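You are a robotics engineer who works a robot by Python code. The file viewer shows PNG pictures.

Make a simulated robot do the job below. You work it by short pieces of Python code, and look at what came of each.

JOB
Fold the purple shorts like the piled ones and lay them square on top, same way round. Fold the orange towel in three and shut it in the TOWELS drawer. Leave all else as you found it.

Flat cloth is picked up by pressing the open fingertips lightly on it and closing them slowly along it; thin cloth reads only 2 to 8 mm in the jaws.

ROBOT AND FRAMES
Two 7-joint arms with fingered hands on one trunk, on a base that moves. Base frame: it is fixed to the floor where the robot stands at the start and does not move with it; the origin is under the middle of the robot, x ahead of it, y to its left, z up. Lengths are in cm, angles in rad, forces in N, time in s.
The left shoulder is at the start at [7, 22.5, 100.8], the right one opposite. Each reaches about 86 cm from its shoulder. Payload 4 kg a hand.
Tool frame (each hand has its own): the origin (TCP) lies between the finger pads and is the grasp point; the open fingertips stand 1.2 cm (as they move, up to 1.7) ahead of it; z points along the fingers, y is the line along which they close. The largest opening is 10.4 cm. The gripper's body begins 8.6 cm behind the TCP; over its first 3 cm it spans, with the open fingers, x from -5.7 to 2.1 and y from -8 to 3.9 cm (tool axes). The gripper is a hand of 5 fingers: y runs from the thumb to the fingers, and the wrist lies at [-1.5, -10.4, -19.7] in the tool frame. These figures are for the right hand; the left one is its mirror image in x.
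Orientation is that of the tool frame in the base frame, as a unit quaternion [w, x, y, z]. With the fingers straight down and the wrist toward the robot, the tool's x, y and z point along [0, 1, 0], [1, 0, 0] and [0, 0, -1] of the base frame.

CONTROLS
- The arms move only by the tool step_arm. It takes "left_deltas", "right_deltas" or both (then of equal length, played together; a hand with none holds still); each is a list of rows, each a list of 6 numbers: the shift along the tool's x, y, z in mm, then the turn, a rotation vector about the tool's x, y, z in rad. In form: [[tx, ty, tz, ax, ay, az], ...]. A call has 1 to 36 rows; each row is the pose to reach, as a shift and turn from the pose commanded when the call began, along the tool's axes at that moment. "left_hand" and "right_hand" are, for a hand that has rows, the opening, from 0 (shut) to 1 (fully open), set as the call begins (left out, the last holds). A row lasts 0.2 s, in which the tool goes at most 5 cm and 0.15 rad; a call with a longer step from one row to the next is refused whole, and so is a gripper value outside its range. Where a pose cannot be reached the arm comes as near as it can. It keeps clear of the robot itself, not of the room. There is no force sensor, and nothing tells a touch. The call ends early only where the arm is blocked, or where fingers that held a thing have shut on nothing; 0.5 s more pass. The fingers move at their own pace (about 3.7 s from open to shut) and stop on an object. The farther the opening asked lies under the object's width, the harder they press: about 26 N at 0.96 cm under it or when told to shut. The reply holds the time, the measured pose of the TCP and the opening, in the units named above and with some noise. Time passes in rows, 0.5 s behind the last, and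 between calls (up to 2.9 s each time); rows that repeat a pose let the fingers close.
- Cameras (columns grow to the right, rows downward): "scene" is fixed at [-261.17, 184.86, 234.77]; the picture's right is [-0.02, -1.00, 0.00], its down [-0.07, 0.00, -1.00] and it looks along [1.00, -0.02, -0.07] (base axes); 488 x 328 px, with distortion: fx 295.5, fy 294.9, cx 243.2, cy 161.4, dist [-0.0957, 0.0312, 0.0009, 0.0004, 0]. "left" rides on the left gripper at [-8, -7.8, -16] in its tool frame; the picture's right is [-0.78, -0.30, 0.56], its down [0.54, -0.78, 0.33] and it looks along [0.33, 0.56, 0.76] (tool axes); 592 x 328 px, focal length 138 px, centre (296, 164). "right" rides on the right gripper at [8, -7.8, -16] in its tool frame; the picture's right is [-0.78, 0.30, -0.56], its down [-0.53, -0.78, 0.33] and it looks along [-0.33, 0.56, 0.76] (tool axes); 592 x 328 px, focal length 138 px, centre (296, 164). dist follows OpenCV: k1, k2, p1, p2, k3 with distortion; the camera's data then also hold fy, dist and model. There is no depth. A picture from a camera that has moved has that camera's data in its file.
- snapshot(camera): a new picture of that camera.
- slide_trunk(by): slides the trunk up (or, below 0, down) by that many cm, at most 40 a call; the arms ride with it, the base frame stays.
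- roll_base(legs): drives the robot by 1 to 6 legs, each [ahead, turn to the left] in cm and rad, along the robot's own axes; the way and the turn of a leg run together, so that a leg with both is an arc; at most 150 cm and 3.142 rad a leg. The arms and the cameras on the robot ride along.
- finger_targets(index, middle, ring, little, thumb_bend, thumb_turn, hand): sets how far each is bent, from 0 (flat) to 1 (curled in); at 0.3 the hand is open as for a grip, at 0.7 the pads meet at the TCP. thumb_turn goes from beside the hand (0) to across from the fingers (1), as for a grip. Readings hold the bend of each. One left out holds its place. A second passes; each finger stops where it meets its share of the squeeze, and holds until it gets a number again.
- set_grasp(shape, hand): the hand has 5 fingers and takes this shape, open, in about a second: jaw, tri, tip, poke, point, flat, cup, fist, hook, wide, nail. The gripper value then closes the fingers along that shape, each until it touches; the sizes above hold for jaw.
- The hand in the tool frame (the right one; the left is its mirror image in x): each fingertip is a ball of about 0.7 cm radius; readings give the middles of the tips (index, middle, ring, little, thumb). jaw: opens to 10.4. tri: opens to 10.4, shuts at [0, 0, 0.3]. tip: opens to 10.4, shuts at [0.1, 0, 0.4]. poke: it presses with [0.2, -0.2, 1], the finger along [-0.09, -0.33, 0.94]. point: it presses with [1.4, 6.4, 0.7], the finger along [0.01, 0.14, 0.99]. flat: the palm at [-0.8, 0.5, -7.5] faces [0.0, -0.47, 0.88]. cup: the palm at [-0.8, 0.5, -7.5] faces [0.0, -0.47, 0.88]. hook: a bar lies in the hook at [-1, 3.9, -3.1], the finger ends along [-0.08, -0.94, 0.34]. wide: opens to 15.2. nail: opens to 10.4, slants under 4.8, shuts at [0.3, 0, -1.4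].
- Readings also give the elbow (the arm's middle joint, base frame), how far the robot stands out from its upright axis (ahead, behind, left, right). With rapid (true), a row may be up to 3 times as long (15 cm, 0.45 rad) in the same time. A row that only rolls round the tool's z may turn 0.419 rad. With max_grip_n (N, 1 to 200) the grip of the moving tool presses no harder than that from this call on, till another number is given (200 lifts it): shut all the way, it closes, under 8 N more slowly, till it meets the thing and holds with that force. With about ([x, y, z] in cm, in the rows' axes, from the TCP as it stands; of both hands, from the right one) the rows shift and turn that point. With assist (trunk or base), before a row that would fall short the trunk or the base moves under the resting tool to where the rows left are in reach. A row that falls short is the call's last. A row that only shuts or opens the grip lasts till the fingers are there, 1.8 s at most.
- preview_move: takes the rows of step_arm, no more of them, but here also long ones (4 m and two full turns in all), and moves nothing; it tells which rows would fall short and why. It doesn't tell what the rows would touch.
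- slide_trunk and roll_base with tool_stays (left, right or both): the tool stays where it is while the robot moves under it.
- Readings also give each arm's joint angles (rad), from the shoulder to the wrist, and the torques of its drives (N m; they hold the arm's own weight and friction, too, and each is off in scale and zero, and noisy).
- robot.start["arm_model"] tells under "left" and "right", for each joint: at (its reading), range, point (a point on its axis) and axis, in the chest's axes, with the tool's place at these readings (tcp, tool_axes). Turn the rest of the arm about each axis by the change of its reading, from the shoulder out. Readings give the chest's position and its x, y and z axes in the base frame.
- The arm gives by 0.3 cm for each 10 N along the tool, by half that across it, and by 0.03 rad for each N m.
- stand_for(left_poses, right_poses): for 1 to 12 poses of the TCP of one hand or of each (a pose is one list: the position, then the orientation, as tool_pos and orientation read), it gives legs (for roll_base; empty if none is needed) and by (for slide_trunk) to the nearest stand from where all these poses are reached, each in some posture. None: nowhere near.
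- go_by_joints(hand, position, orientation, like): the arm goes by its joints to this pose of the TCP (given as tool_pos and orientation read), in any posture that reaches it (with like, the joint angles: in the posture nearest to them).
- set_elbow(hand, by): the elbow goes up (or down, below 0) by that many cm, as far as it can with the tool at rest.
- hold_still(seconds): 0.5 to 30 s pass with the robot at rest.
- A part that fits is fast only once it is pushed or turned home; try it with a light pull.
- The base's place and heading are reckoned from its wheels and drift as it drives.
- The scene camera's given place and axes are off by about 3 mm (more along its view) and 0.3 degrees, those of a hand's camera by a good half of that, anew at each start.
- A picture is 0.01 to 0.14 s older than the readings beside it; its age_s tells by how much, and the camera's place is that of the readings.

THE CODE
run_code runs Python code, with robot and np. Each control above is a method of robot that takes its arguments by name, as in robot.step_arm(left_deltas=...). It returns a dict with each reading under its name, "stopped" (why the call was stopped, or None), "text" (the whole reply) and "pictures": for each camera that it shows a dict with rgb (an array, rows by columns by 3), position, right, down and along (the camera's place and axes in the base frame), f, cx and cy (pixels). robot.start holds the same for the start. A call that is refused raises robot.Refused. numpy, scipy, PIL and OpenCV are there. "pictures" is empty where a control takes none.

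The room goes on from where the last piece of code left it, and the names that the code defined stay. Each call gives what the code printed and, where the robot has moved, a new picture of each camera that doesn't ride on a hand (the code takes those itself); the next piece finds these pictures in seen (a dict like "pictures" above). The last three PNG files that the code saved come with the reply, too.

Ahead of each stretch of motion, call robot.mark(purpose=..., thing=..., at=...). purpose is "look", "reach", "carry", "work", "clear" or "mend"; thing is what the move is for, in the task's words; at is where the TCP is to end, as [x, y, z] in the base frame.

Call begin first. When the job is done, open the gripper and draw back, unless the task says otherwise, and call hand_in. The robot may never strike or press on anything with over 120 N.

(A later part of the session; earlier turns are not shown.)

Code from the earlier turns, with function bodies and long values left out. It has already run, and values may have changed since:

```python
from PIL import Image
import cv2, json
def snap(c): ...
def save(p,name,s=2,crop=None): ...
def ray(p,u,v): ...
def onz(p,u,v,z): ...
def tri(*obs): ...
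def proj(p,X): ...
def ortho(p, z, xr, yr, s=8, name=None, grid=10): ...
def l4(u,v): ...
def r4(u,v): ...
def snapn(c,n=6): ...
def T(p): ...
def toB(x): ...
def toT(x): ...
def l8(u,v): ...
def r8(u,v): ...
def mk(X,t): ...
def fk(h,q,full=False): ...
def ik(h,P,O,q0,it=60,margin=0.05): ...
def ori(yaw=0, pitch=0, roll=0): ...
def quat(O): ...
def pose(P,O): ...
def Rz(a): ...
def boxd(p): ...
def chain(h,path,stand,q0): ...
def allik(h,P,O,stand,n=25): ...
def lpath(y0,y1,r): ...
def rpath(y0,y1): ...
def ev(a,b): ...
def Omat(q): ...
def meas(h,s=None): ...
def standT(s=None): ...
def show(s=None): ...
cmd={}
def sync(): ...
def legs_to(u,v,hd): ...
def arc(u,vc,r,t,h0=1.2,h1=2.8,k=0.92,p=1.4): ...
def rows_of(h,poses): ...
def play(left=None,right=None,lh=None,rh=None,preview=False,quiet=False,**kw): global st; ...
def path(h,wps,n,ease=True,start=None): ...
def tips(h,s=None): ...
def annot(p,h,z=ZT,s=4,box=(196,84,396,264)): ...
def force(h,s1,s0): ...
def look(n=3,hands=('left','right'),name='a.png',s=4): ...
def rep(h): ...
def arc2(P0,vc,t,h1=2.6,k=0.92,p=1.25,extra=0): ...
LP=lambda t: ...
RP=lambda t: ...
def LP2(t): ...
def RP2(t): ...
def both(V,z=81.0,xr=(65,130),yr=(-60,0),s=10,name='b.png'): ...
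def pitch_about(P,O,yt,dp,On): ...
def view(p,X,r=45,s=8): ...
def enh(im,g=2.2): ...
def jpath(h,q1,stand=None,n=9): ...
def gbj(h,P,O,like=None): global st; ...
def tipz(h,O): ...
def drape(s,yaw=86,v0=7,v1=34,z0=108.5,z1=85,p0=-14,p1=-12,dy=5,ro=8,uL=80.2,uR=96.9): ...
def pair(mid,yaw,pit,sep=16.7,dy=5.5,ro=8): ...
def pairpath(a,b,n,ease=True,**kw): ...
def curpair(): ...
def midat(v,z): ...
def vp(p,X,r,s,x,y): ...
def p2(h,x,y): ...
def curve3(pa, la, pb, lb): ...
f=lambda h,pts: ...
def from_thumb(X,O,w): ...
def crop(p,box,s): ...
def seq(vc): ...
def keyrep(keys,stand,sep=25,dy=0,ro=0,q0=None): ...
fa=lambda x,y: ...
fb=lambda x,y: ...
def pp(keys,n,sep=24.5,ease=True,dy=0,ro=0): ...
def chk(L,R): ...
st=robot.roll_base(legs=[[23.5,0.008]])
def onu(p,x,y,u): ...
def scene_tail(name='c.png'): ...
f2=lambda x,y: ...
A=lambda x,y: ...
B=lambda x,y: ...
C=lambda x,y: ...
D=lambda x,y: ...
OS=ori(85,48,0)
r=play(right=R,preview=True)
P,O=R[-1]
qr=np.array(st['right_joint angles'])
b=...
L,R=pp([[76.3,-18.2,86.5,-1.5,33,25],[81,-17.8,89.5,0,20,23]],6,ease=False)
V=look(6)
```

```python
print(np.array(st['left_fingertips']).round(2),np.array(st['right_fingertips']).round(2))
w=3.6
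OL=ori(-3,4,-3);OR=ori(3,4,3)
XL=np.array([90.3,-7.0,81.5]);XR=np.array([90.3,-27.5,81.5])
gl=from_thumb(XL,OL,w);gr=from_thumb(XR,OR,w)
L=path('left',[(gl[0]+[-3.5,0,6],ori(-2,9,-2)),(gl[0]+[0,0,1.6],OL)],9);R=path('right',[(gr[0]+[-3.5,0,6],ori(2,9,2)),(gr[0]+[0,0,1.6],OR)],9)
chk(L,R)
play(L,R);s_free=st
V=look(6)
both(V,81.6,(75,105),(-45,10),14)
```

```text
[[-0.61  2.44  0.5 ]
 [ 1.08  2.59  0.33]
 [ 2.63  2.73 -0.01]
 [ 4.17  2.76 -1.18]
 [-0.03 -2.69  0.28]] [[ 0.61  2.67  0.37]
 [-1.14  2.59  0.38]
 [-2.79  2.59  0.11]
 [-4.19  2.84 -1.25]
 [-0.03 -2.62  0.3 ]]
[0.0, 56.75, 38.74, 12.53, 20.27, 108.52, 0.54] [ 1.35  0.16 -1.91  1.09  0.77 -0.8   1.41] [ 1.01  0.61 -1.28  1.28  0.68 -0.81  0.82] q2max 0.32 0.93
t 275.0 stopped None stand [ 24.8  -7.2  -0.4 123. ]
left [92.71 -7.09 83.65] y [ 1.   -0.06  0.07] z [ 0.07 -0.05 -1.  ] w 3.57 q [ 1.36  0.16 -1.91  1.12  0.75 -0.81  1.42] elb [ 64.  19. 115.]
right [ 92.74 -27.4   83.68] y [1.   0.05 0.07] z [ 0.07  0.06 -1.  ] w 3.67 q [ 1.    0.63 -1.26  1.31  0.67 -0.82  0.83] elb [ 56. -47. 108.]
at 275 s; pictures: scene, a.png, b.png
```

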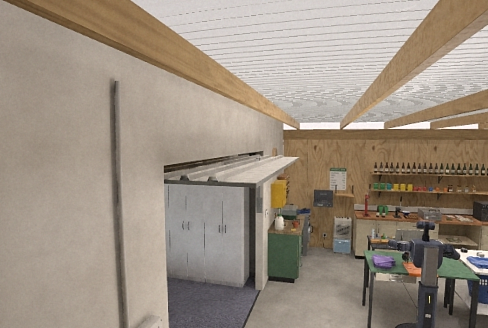

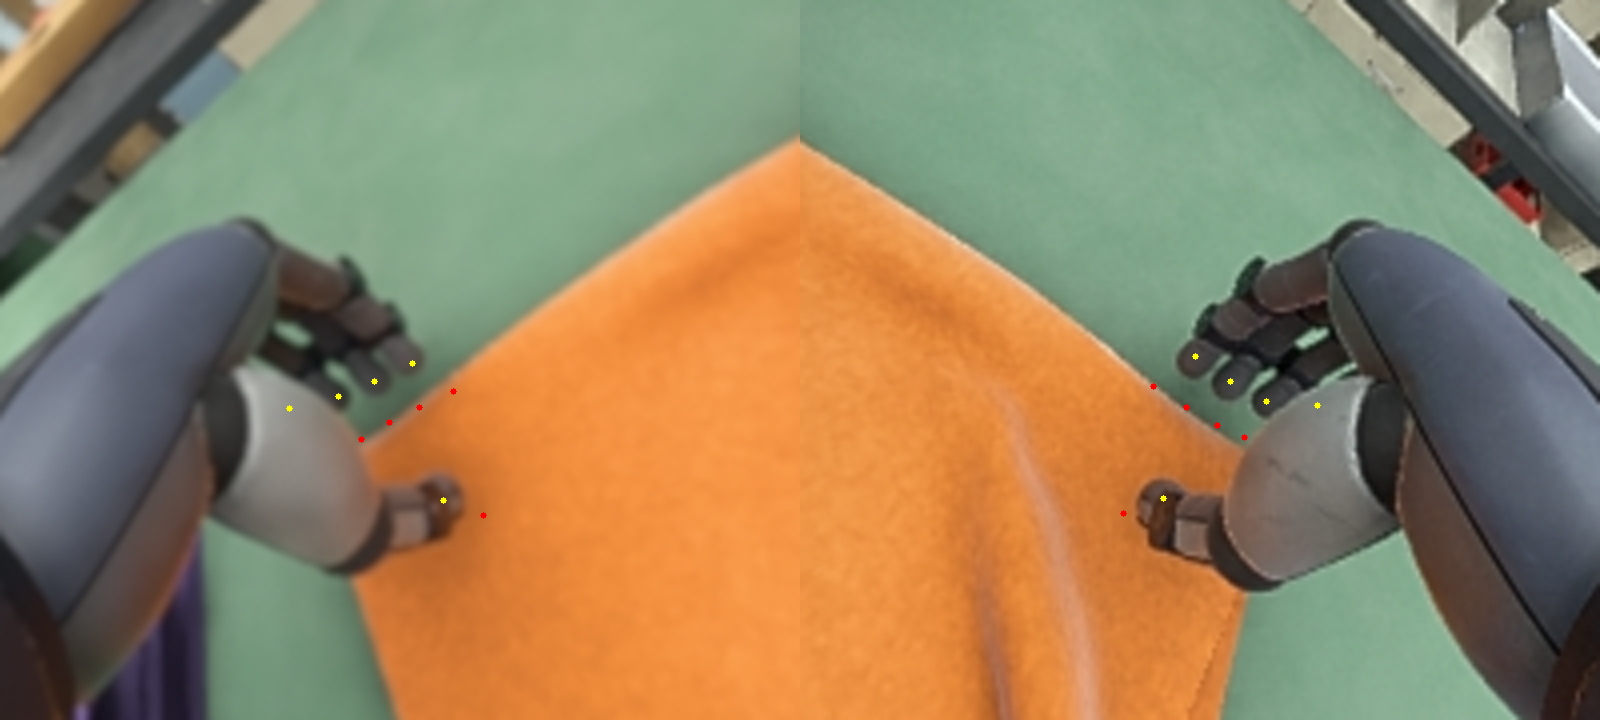

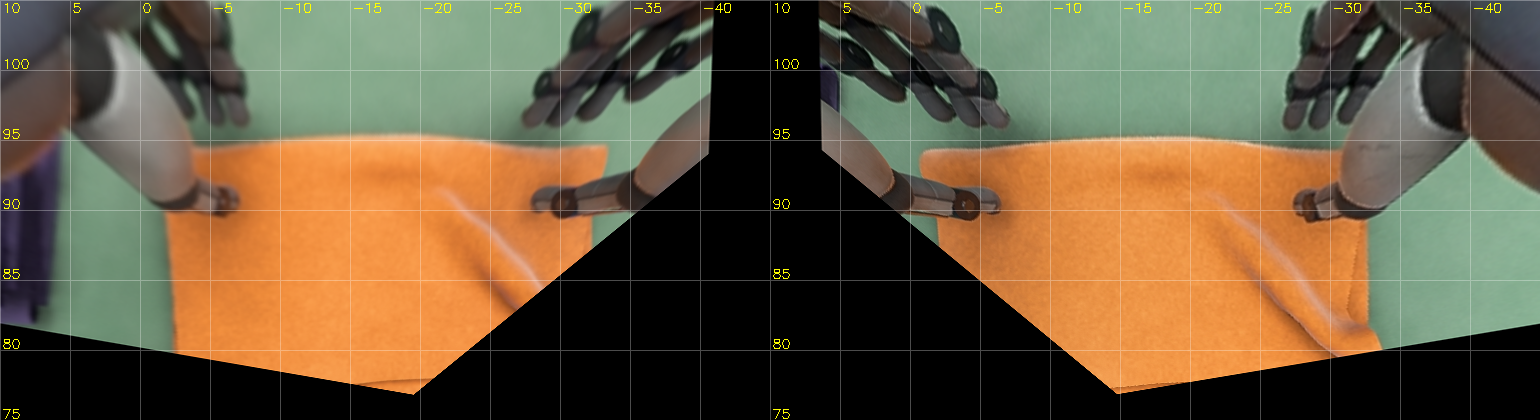

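```python
XL=np.array([90.6,-7.0,81.45]);XR=np.array([90.5,-27.5,81.45])
gl=from_thumb(XL,OL,w);gr=from_thumb(XR,OR,w)
play(path('left',[gl],3),path('right',[gr],3),quiet=True)
rep('left');rep('right')
V=look(4)
```

```text
left w 3.6 err [-0.13 -0.04  0.13] F [-6.08  4.21  5.93] tips [[95.41, -7.92, 81.81], [95.65, -6.24, 81.9], [95.86, -4.68, 82.17], [90.33, -7.04, 81.61]]
right w 3.67 err [-0.16  0.03  0.1 ] F [ 1.62  0.5  -0.74] tips [[95.51, -26.59, 81.91], [95.53, -28.34, 81.81], [95.6, -30.0, 81.99], [90.27, -27.51, 81.57]]
at 276 s; pictures: scene, a.png
```

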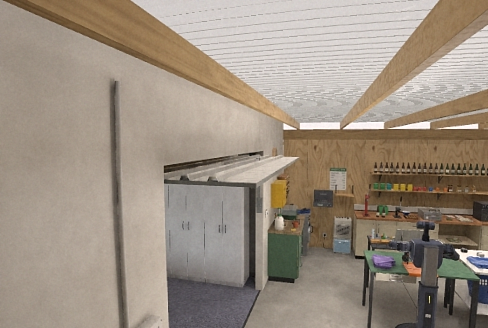

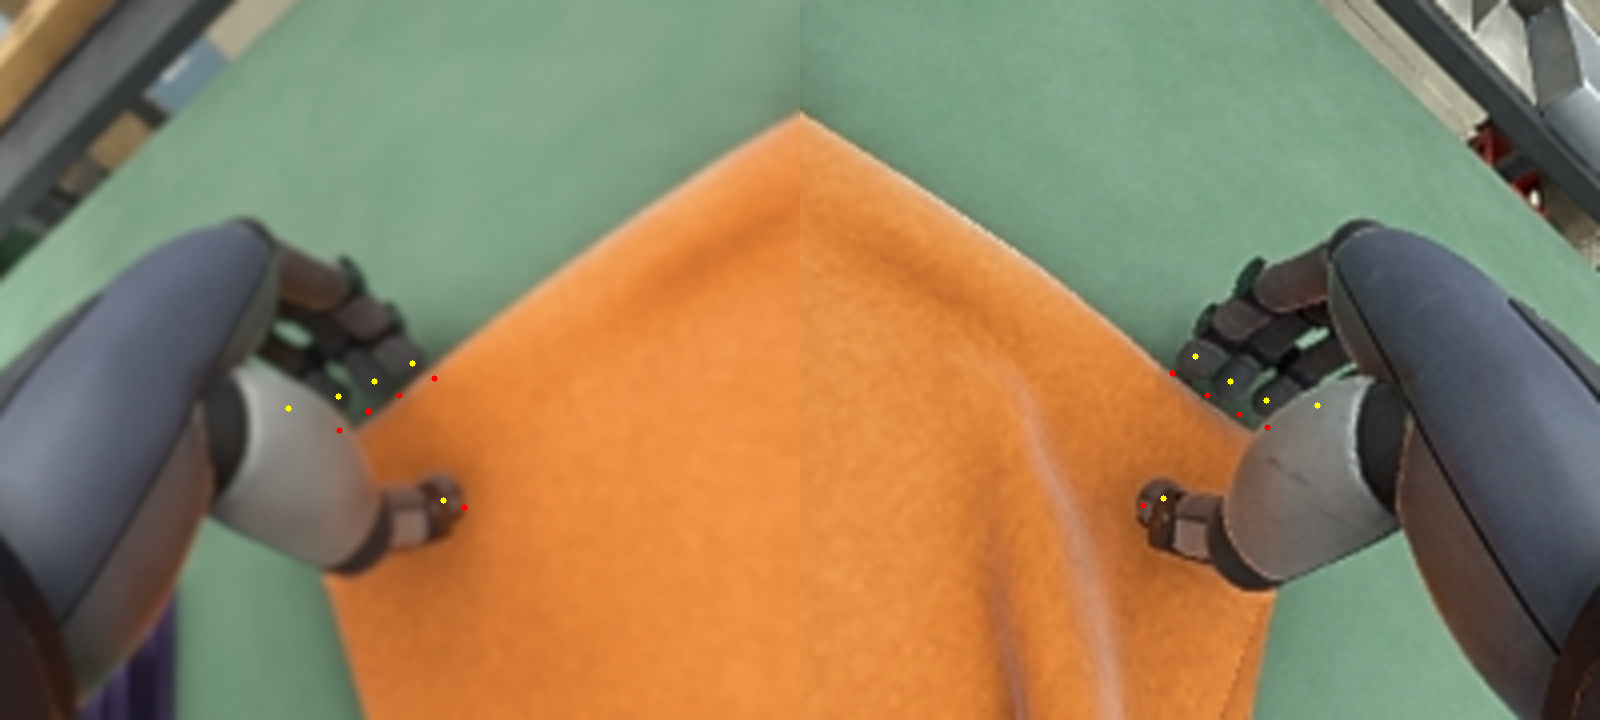

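```python
L=[];R=[]
for k in range(1,10):
    wk=max(0,3.6-0.56*k);p=4+6*(1-wk/3.6)
    L.append(from_thumb(XL+[0,0,-0.15],ori(-3,p,-3),wk));R.append(from_thumb(XR+[0,0,-0.2],ori(3,p,3),wk))
play(L,R,lh=0,rh=0,quiet=True)
rep('left');rep('right')
V=look(6)
both(V,81.6,(75,105),(-45,10),14)
Image.fromarray(np.hstack([enh(view(V['right'],tips('left')[4],45,8),1.6),enh(view(V['left'],tips('right')[4],45,8),1.6)])).save('c.png')
```

```text
left w 0.0 err [-0.16 -0.03  0.29] F [ 0.51 -0.09  4.51] tips [[91.78, -7.74, 81.72], [91.9, -5.83, 81.55], [91.3, -4.24, 81.83], [90.4, -6.96, 81.51]]
right w 0.0 err [-0.11  0.06  0.42] F [6.4  2.13 2.97] tips [[91.33, -26.67, 81.8], [91.63, -28.43, 81.54], [91.28, -30.16, 81.95], [89.92, -27.44, 81.45]]
at 278 s; pictures: scene, a.png, b.png, c.png
```

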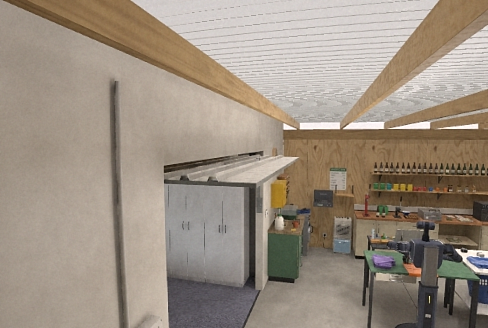

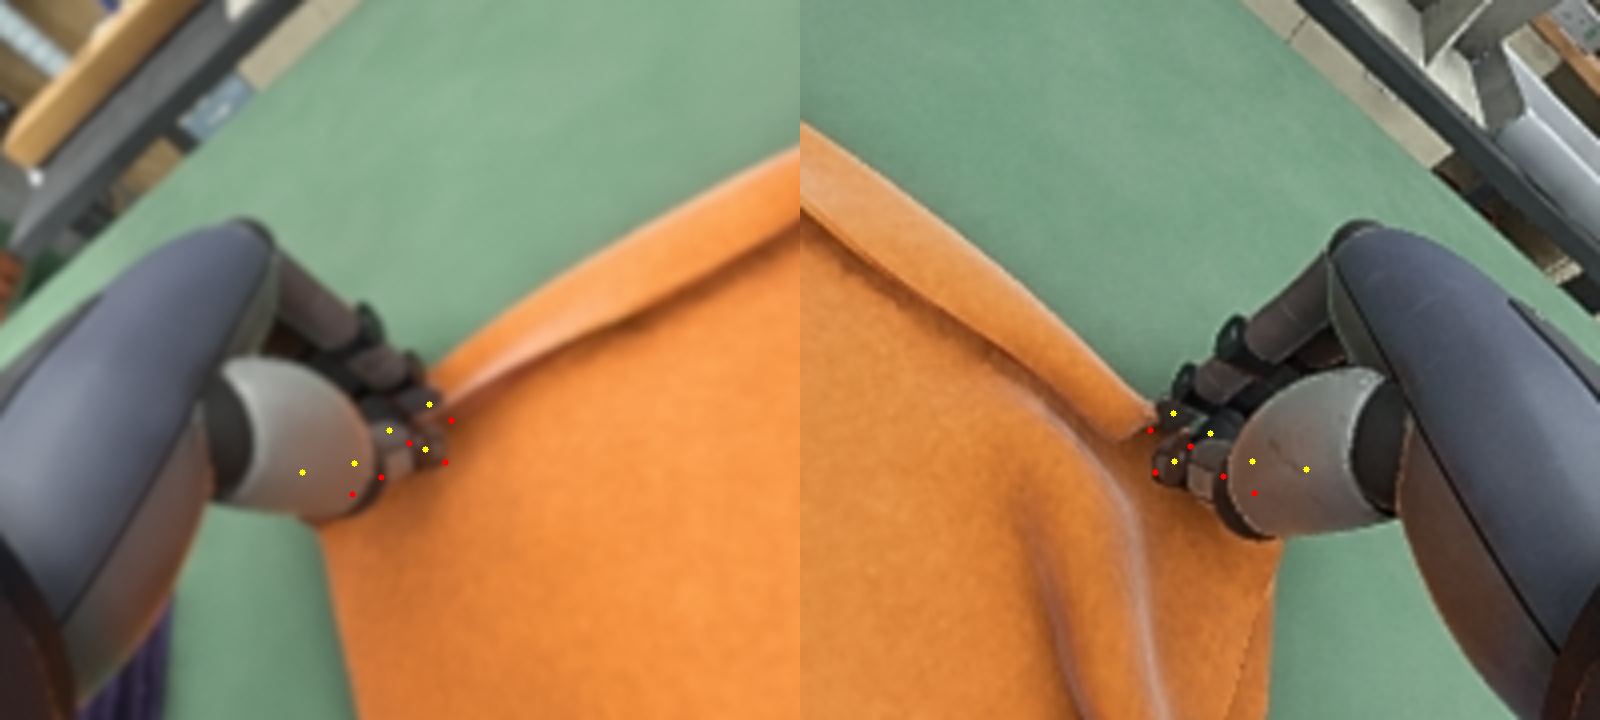

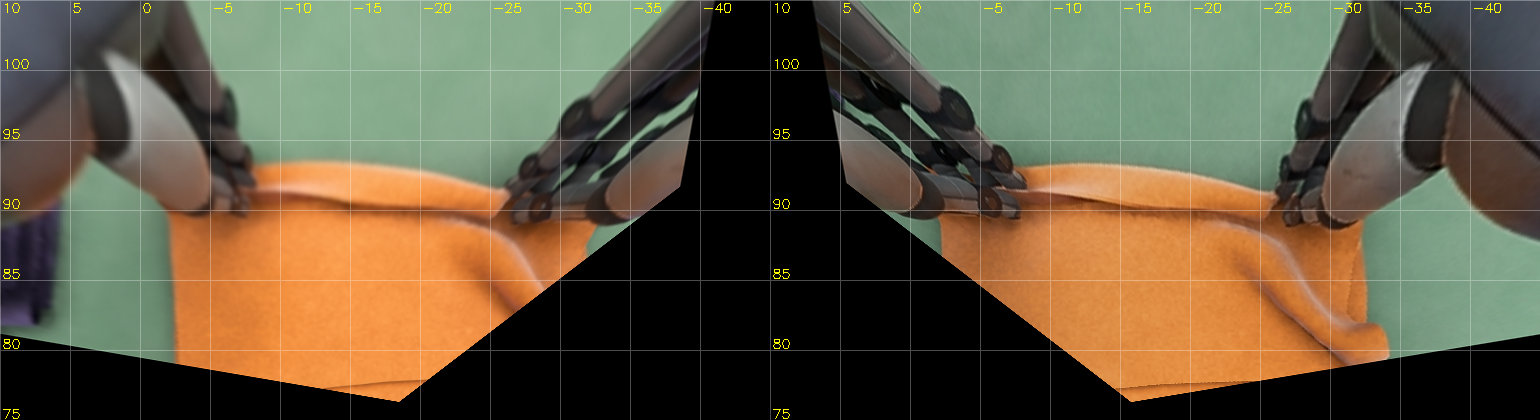

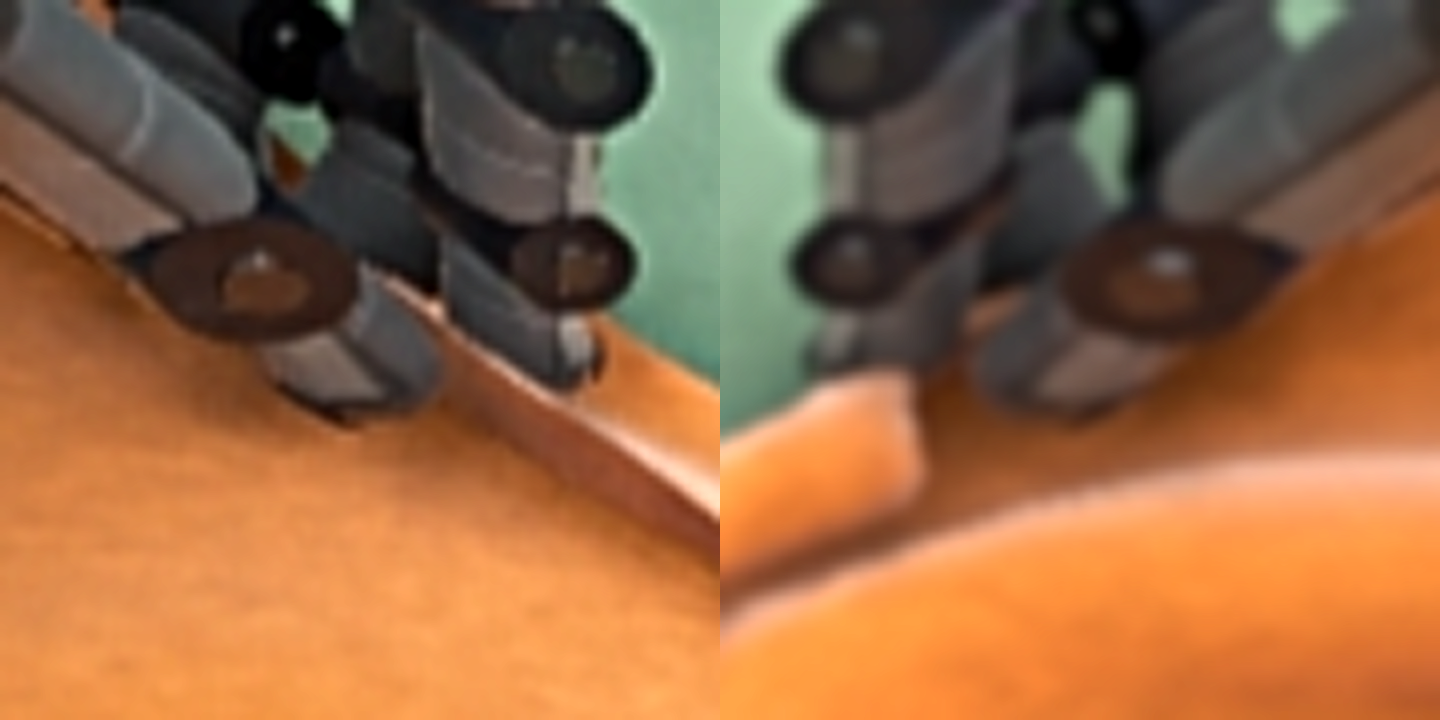

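```python
PL,OL2=cmd['left'];PR,OR2=cmd['right']
L=path('left',[(PL+[0.3,0,0.9],OL2),(PL+[2.2,0,1.0],OL2)],4);R=path('right',[(PR+[0.3,0,1.0],OR2),(PR+[2.4,0,1.1],OR2)],4)
play(L,R,quiet=True)
V=look(6)
both(V,81.2,(75,105),(-45,10),14)
sc,fs=scene_tail()
rgb=sc['rgb'].astype(float);o=rgb[...,0]-rgb[...,1]
for x in (410,412,414,416,418): print(x,o[270:282,x].round().astype(int).tolist())
```

```text
410 [74, 73, 72, 71, 65, 51, 31, 17, 12, 11, 11, 10]
412 [74, 75, 76, 77, 73, 56, 34, 18, 12, 10, 11, 10]
414 [75, 75, 77, 79, 76, 62, 41, 22, 12, 10, 10, 9]
416 [75, 76, 78, 81, 79, 69, 49, 26, 13, 9, 10, 10]
418 [78, 79, 80, 82, 82, 74, 55, 30, 14, 9, 9, 8]
at 280 s; pictures: scene, a.png, b.png, c.png
```

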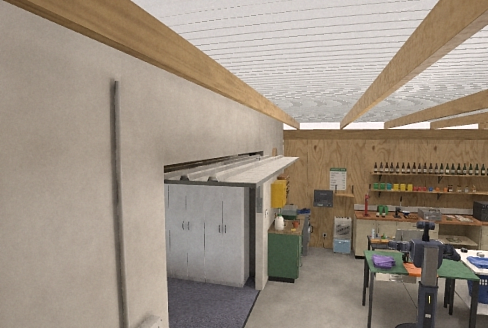

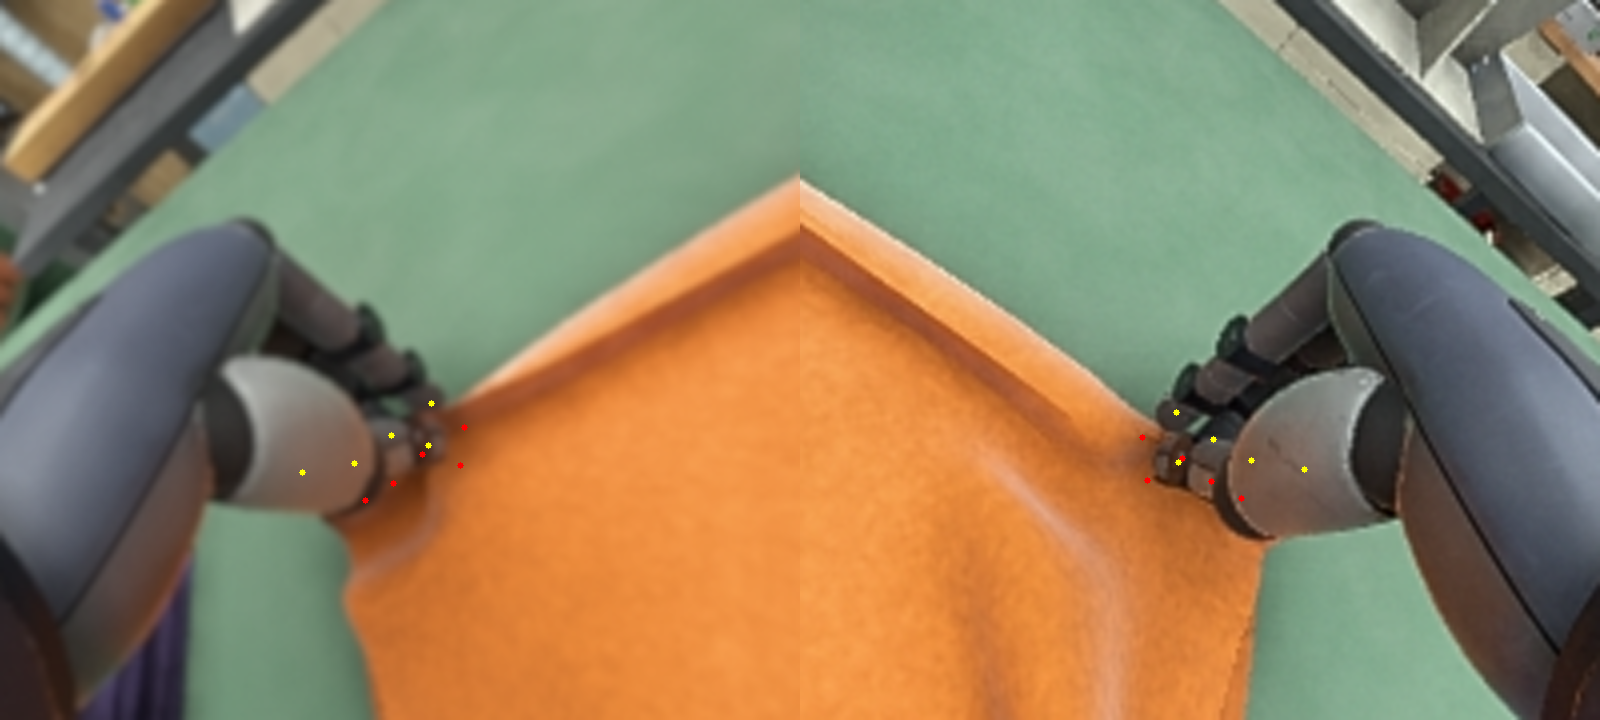

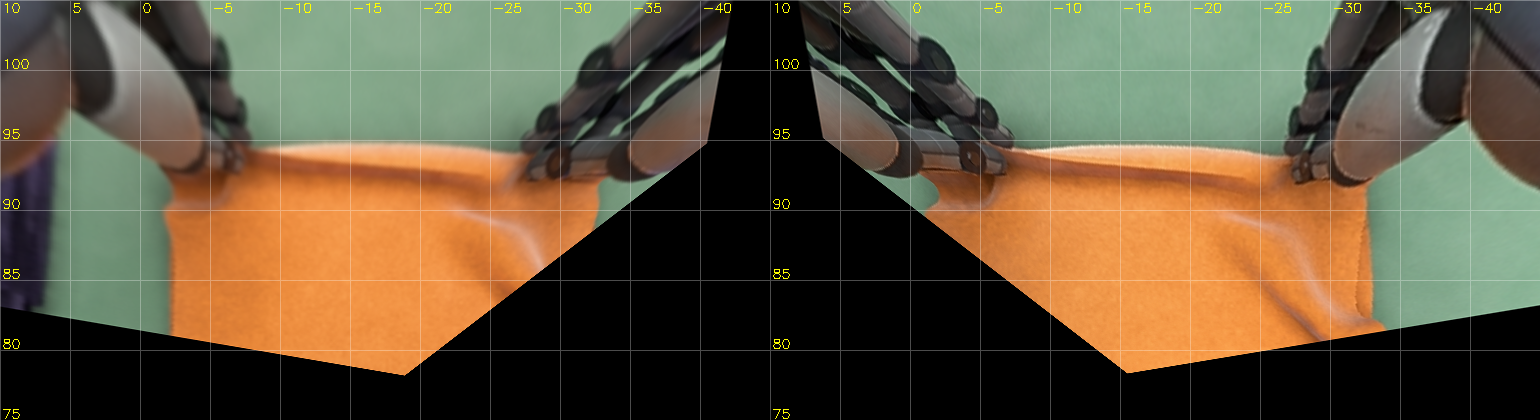

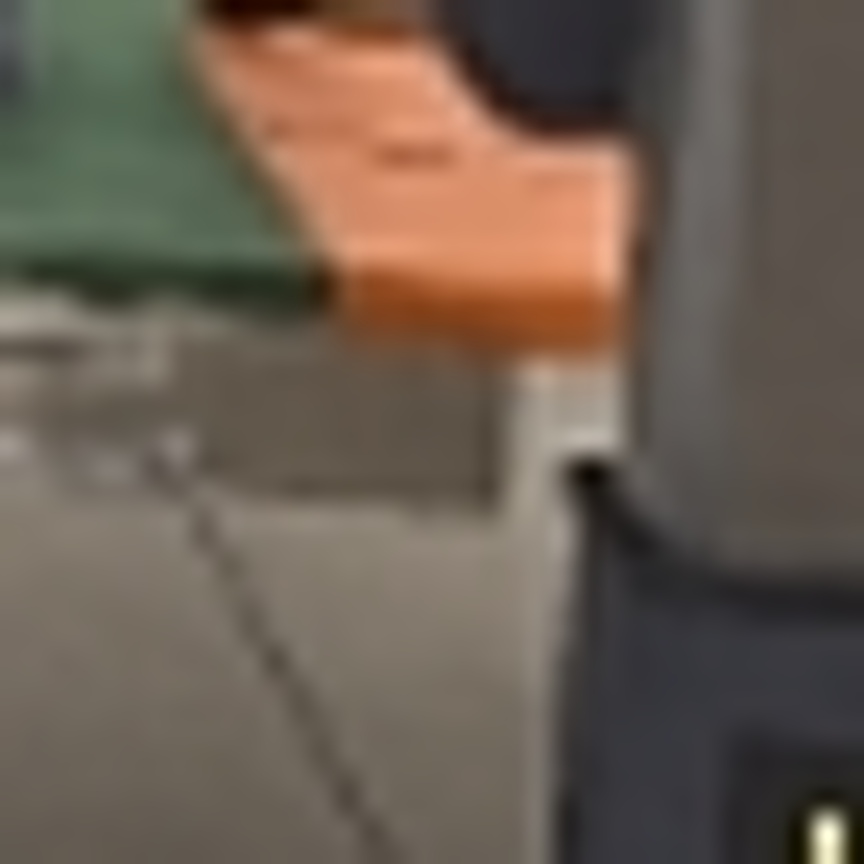

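```python
L=path('left',[(PL+[3.6,0,0.9],OL2)],3);R=path('right',[(PR+[3.9,0,1.0],OR2)],3)
play(L,R,quiet=True)
V=look(6)
both(V,81.2,(75,105),(-45,10),14)
sc,fs=scene_tail()
rgb=sc['rgb'].astype(float);o=rgb[...,0]-rgb[...,1]
for x in (410,412,414,416,418): print(x,o[270:282,x].round().astype(int).tolist())
Image.fromarray(np.hstack([enh(view(V['right'],tips('left')[4],45,8),1.6),enh(view(V['left'],tips('right')[4],45,8),1.6)])).save('c.png')
```

```text
410 [75, 75, 75, 71, 54, 30, 17, 13, 11, 12, 12, 11]
412 [75, 75, 77, 75, 59, 35, 18, 13, 11, 11, 10, 11]
414 [74, 76, 77, 77, 63, 38, 20, 13, 12, 11, 10, 10]
416 [75, 76, 78, 77, 65, 39, 19, 11, 11, 10, 10, 10]
418 [76, 77, 79, 78, 67, 43, 21, 11, 10, 10, 10, 8]
at 281 s; pictures: scene, a.png, b.png, c.png
```

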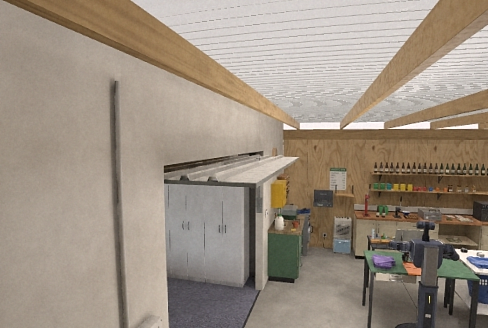

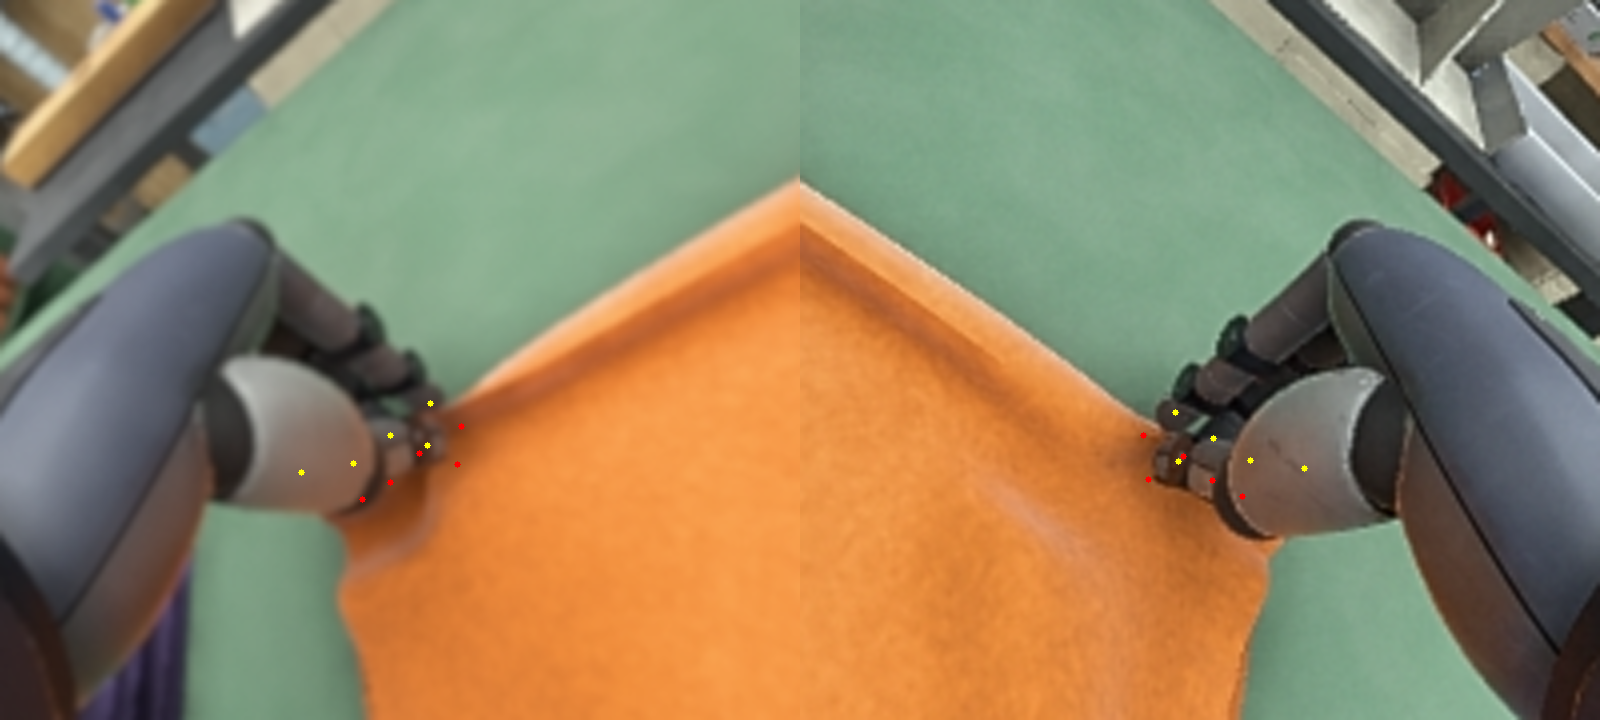

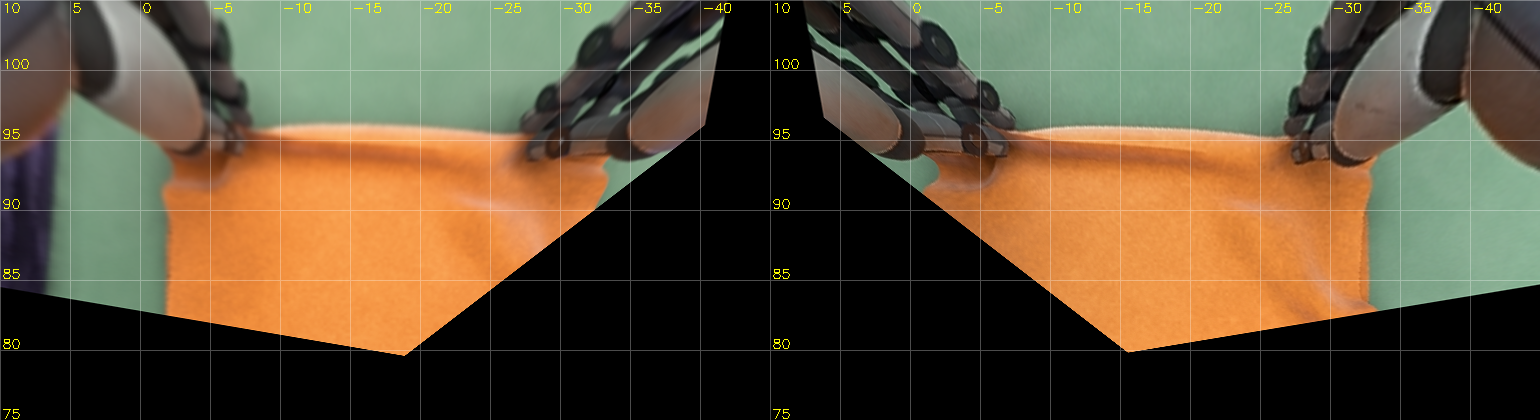

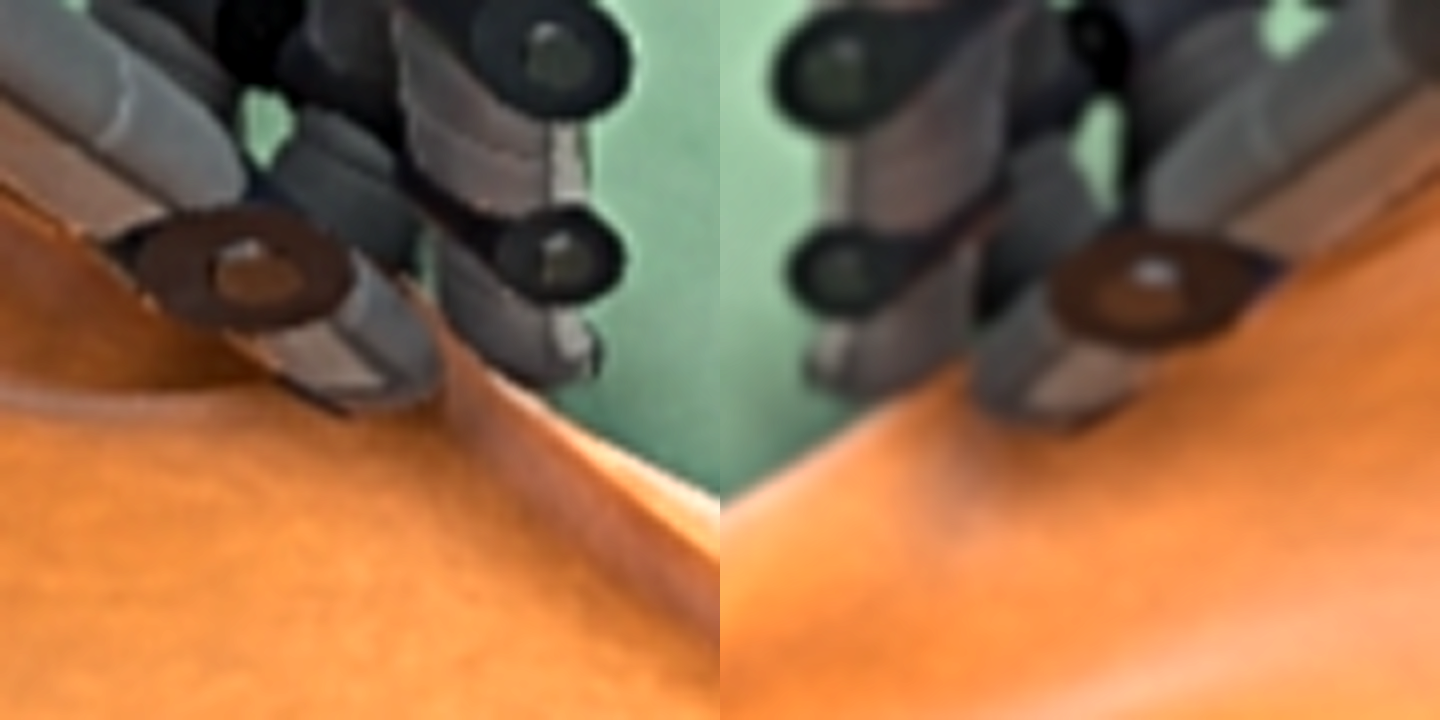

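```python
PL,OL2=cmd['left'];PR,OR2=cmd['right']
robot.mark(purpose='clear',thing='orange towel',at=list(map(float,toB([80,-17.5,91]))))
L=[(PL+[0.25*k,0,-0.1*min(k,2)],OL2) for k in range(1,5)];R=[(PR+[0.25*k,0,-0.1*min(k,2)],OR2) for k in range(1,5)]
old=dict(cmd);cmd['left'],cmd['right']=L[-1],R[-1]
L2,R2=pp([[95.2,-17.3,85.5,0,11,20.6],[88,-17.3,89,0,16,22],[78,-17.5,89.5,0,25,24]],11,ease=True);cmd.update(old)
play(L+L2,R+R2,lh=0.4,rh=0.4)
V=look(6)
both(V,81.0,(60,105),(-45,15),12)
Image.fromarray(np.vstack([cv2.resize(V[h]['rgb'],None,fx=2.2,fy=2.2,interpolation=cv2.INTER_CUBIC) for h in V])).save('c.png')
```

```text
t 284.0 stopped None stand [ 24.8  -7.2  -0.4 122.9]
left [77.79 -5.55 89.6 ] y [0.91 0.   0.42] z [ 0.42 -0.   -0.91] w 4.13 q [ 1.38  0.33 -2.03  1.95  0.12 -1.53  2.01] elb [ 63.  24. 116.]
right [ 77.81 -29.53  89.64] y [ 0.9  -0.01  0.43] z [ 0.43  0.   -0.9 ] w 4.17 q [ 0.64  1.02 -1.2   2.14 -0.14 -1.06  1.45] elb [ 44. -57. 108.]
at 284 s; pictures: scene, a.png, b.png, c.png
```

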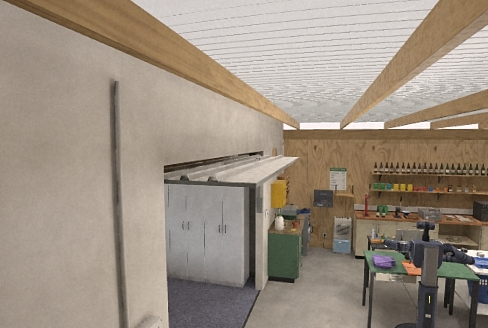

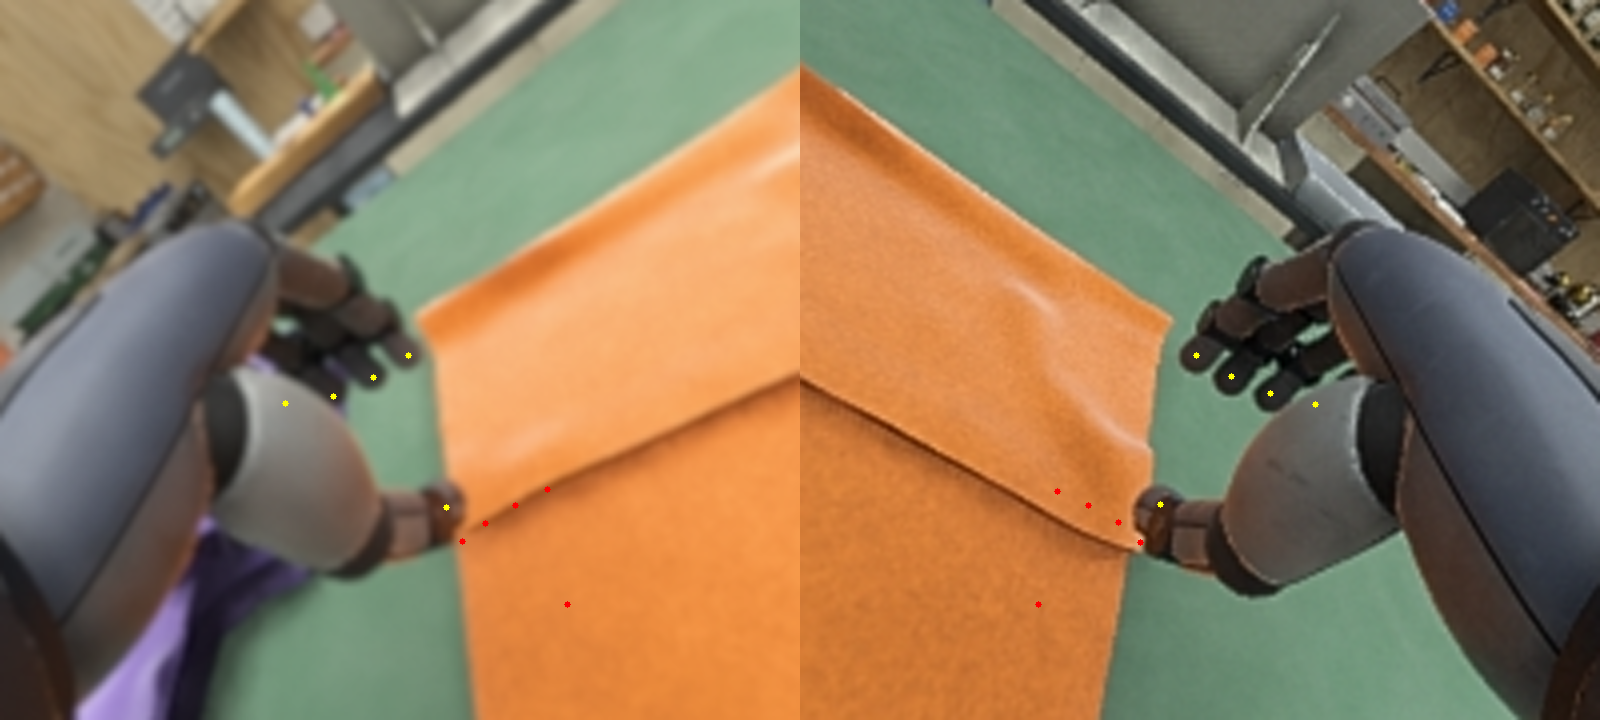

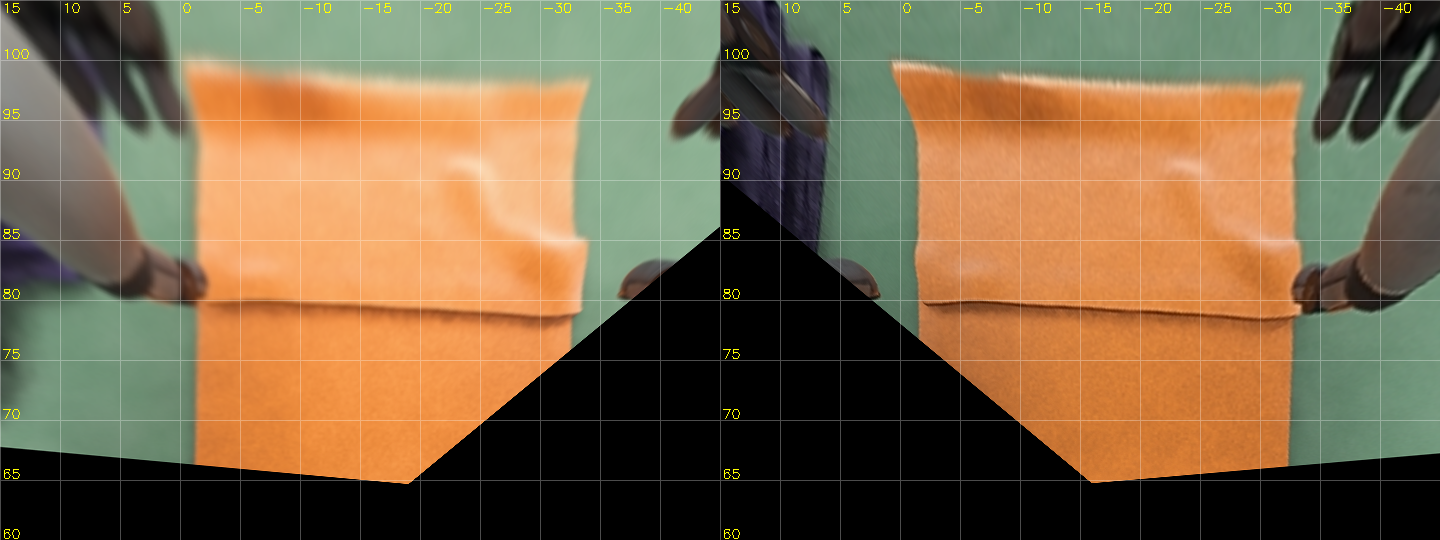

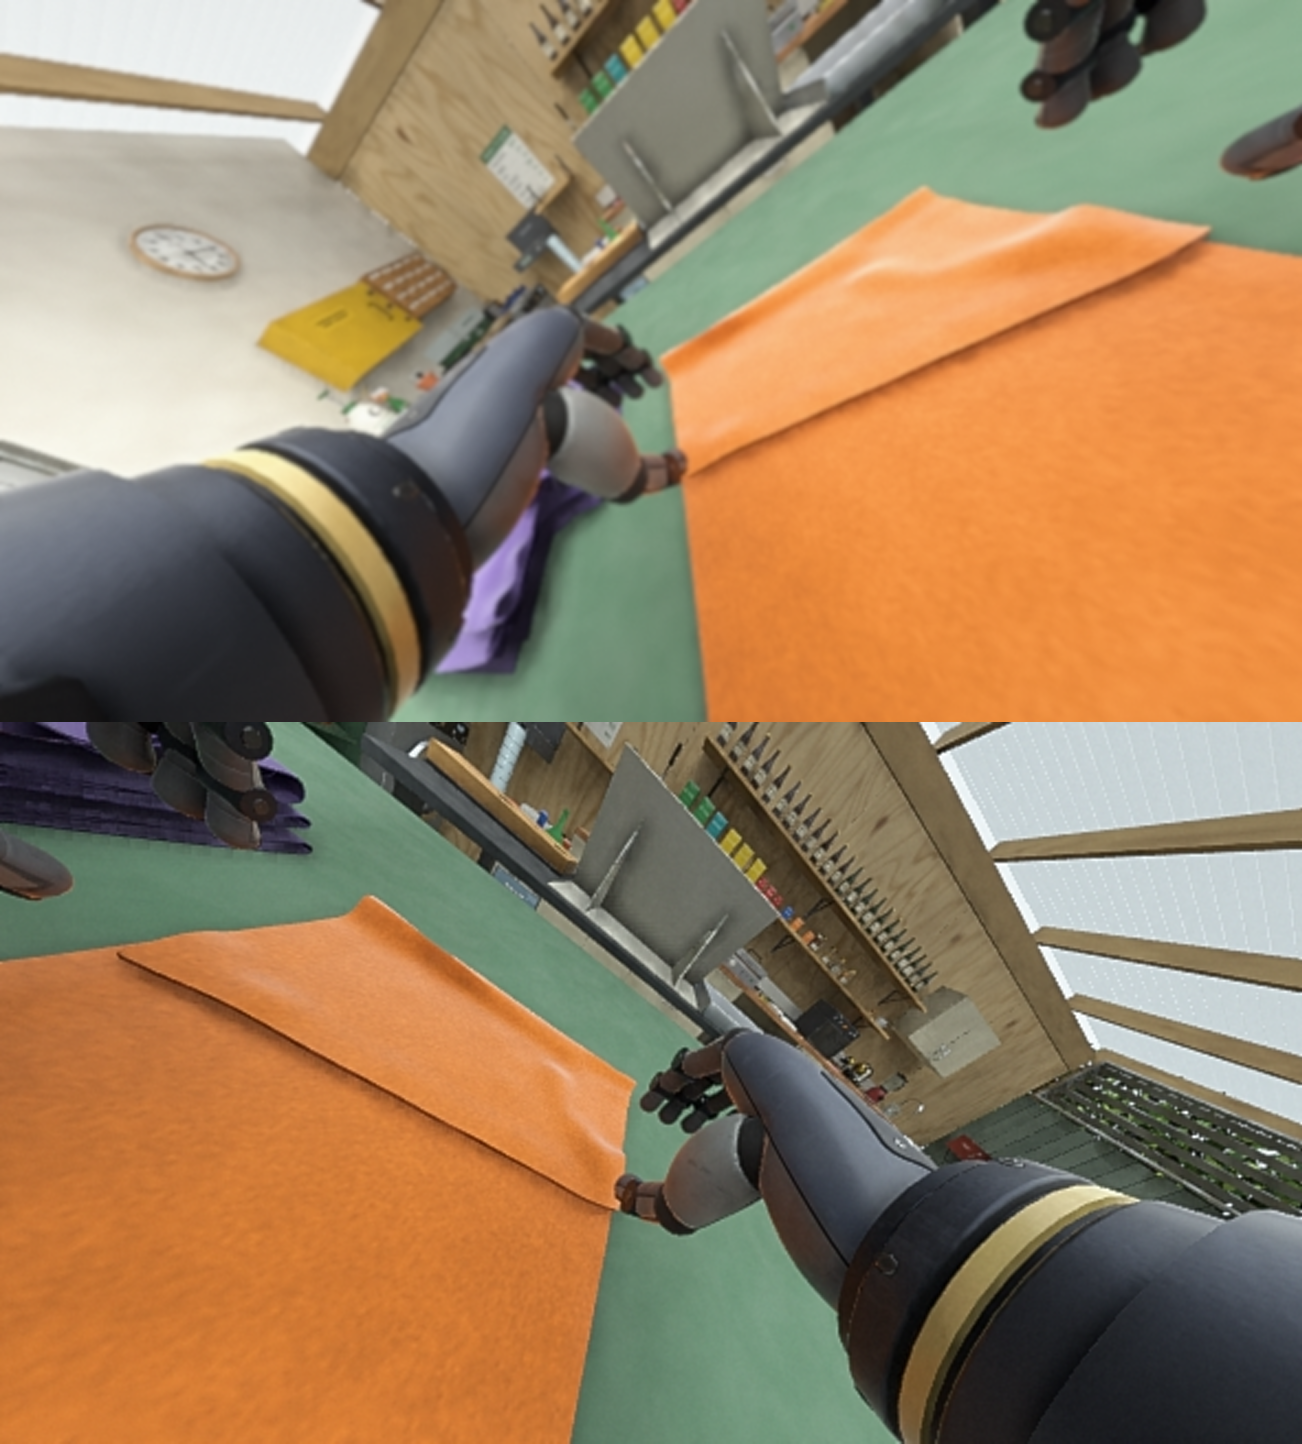

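```python
robot.mark(purpose='reach',thing='orange towel (tail corners)',at=list(map(float,toB([63,-16.9,80.3]))))
L,R=pp([[68,-17.2,87,0,37,25.3],[61.5,-16.9,84,0,47,26],[59.3,-16.9,80.8,0,50,26]],12)
chk(L,R)
play(L,R)
V=look(6)
Image.fromarray(np.vstack([cv2.resize(V[h]['rgb'],None,fx=2.2,fy=2.2,interpolation=cv2.INTER_CUBIC) for h in V])).save('c.png')
both(V,80.2,(55,85),(-45,15),12)
```

```text
[0.02, 41.81, 31.1, 9.29, 24.13, 96.04, 0.05] [ 0.59  0.34 -2.09  1.85 -1.02 -1.96  1.9 ] [ 0.04  1.   -1.43  2.   -1.44 -1.39  2.12] q2max 0.36 1.1
t 286.9 stopped None stand [ 24.8  -7.2  -0.4 123. ]
left [59.17 -3.84 80.9 ] y [0.64 0.   0.77] z [ 0.77  0.   -0.64] w 4.13 q [ 0.55  0.35 -2.06  1.85 -1.06 -1.94  1.88] elb [48. 25. 96.]
right [ 59.08 -29.89  80.9 ] y [ 0.65 -0.    0.76] z [ 0.76  0.   -0.65] w 4.17 q [ 0.03  1.   -1.43  2.01 -1.44 -1.4   2.12] elb [ 33. -56. 104.]
at 287 s; pictures: scene, a.png, c.png, b.png
```

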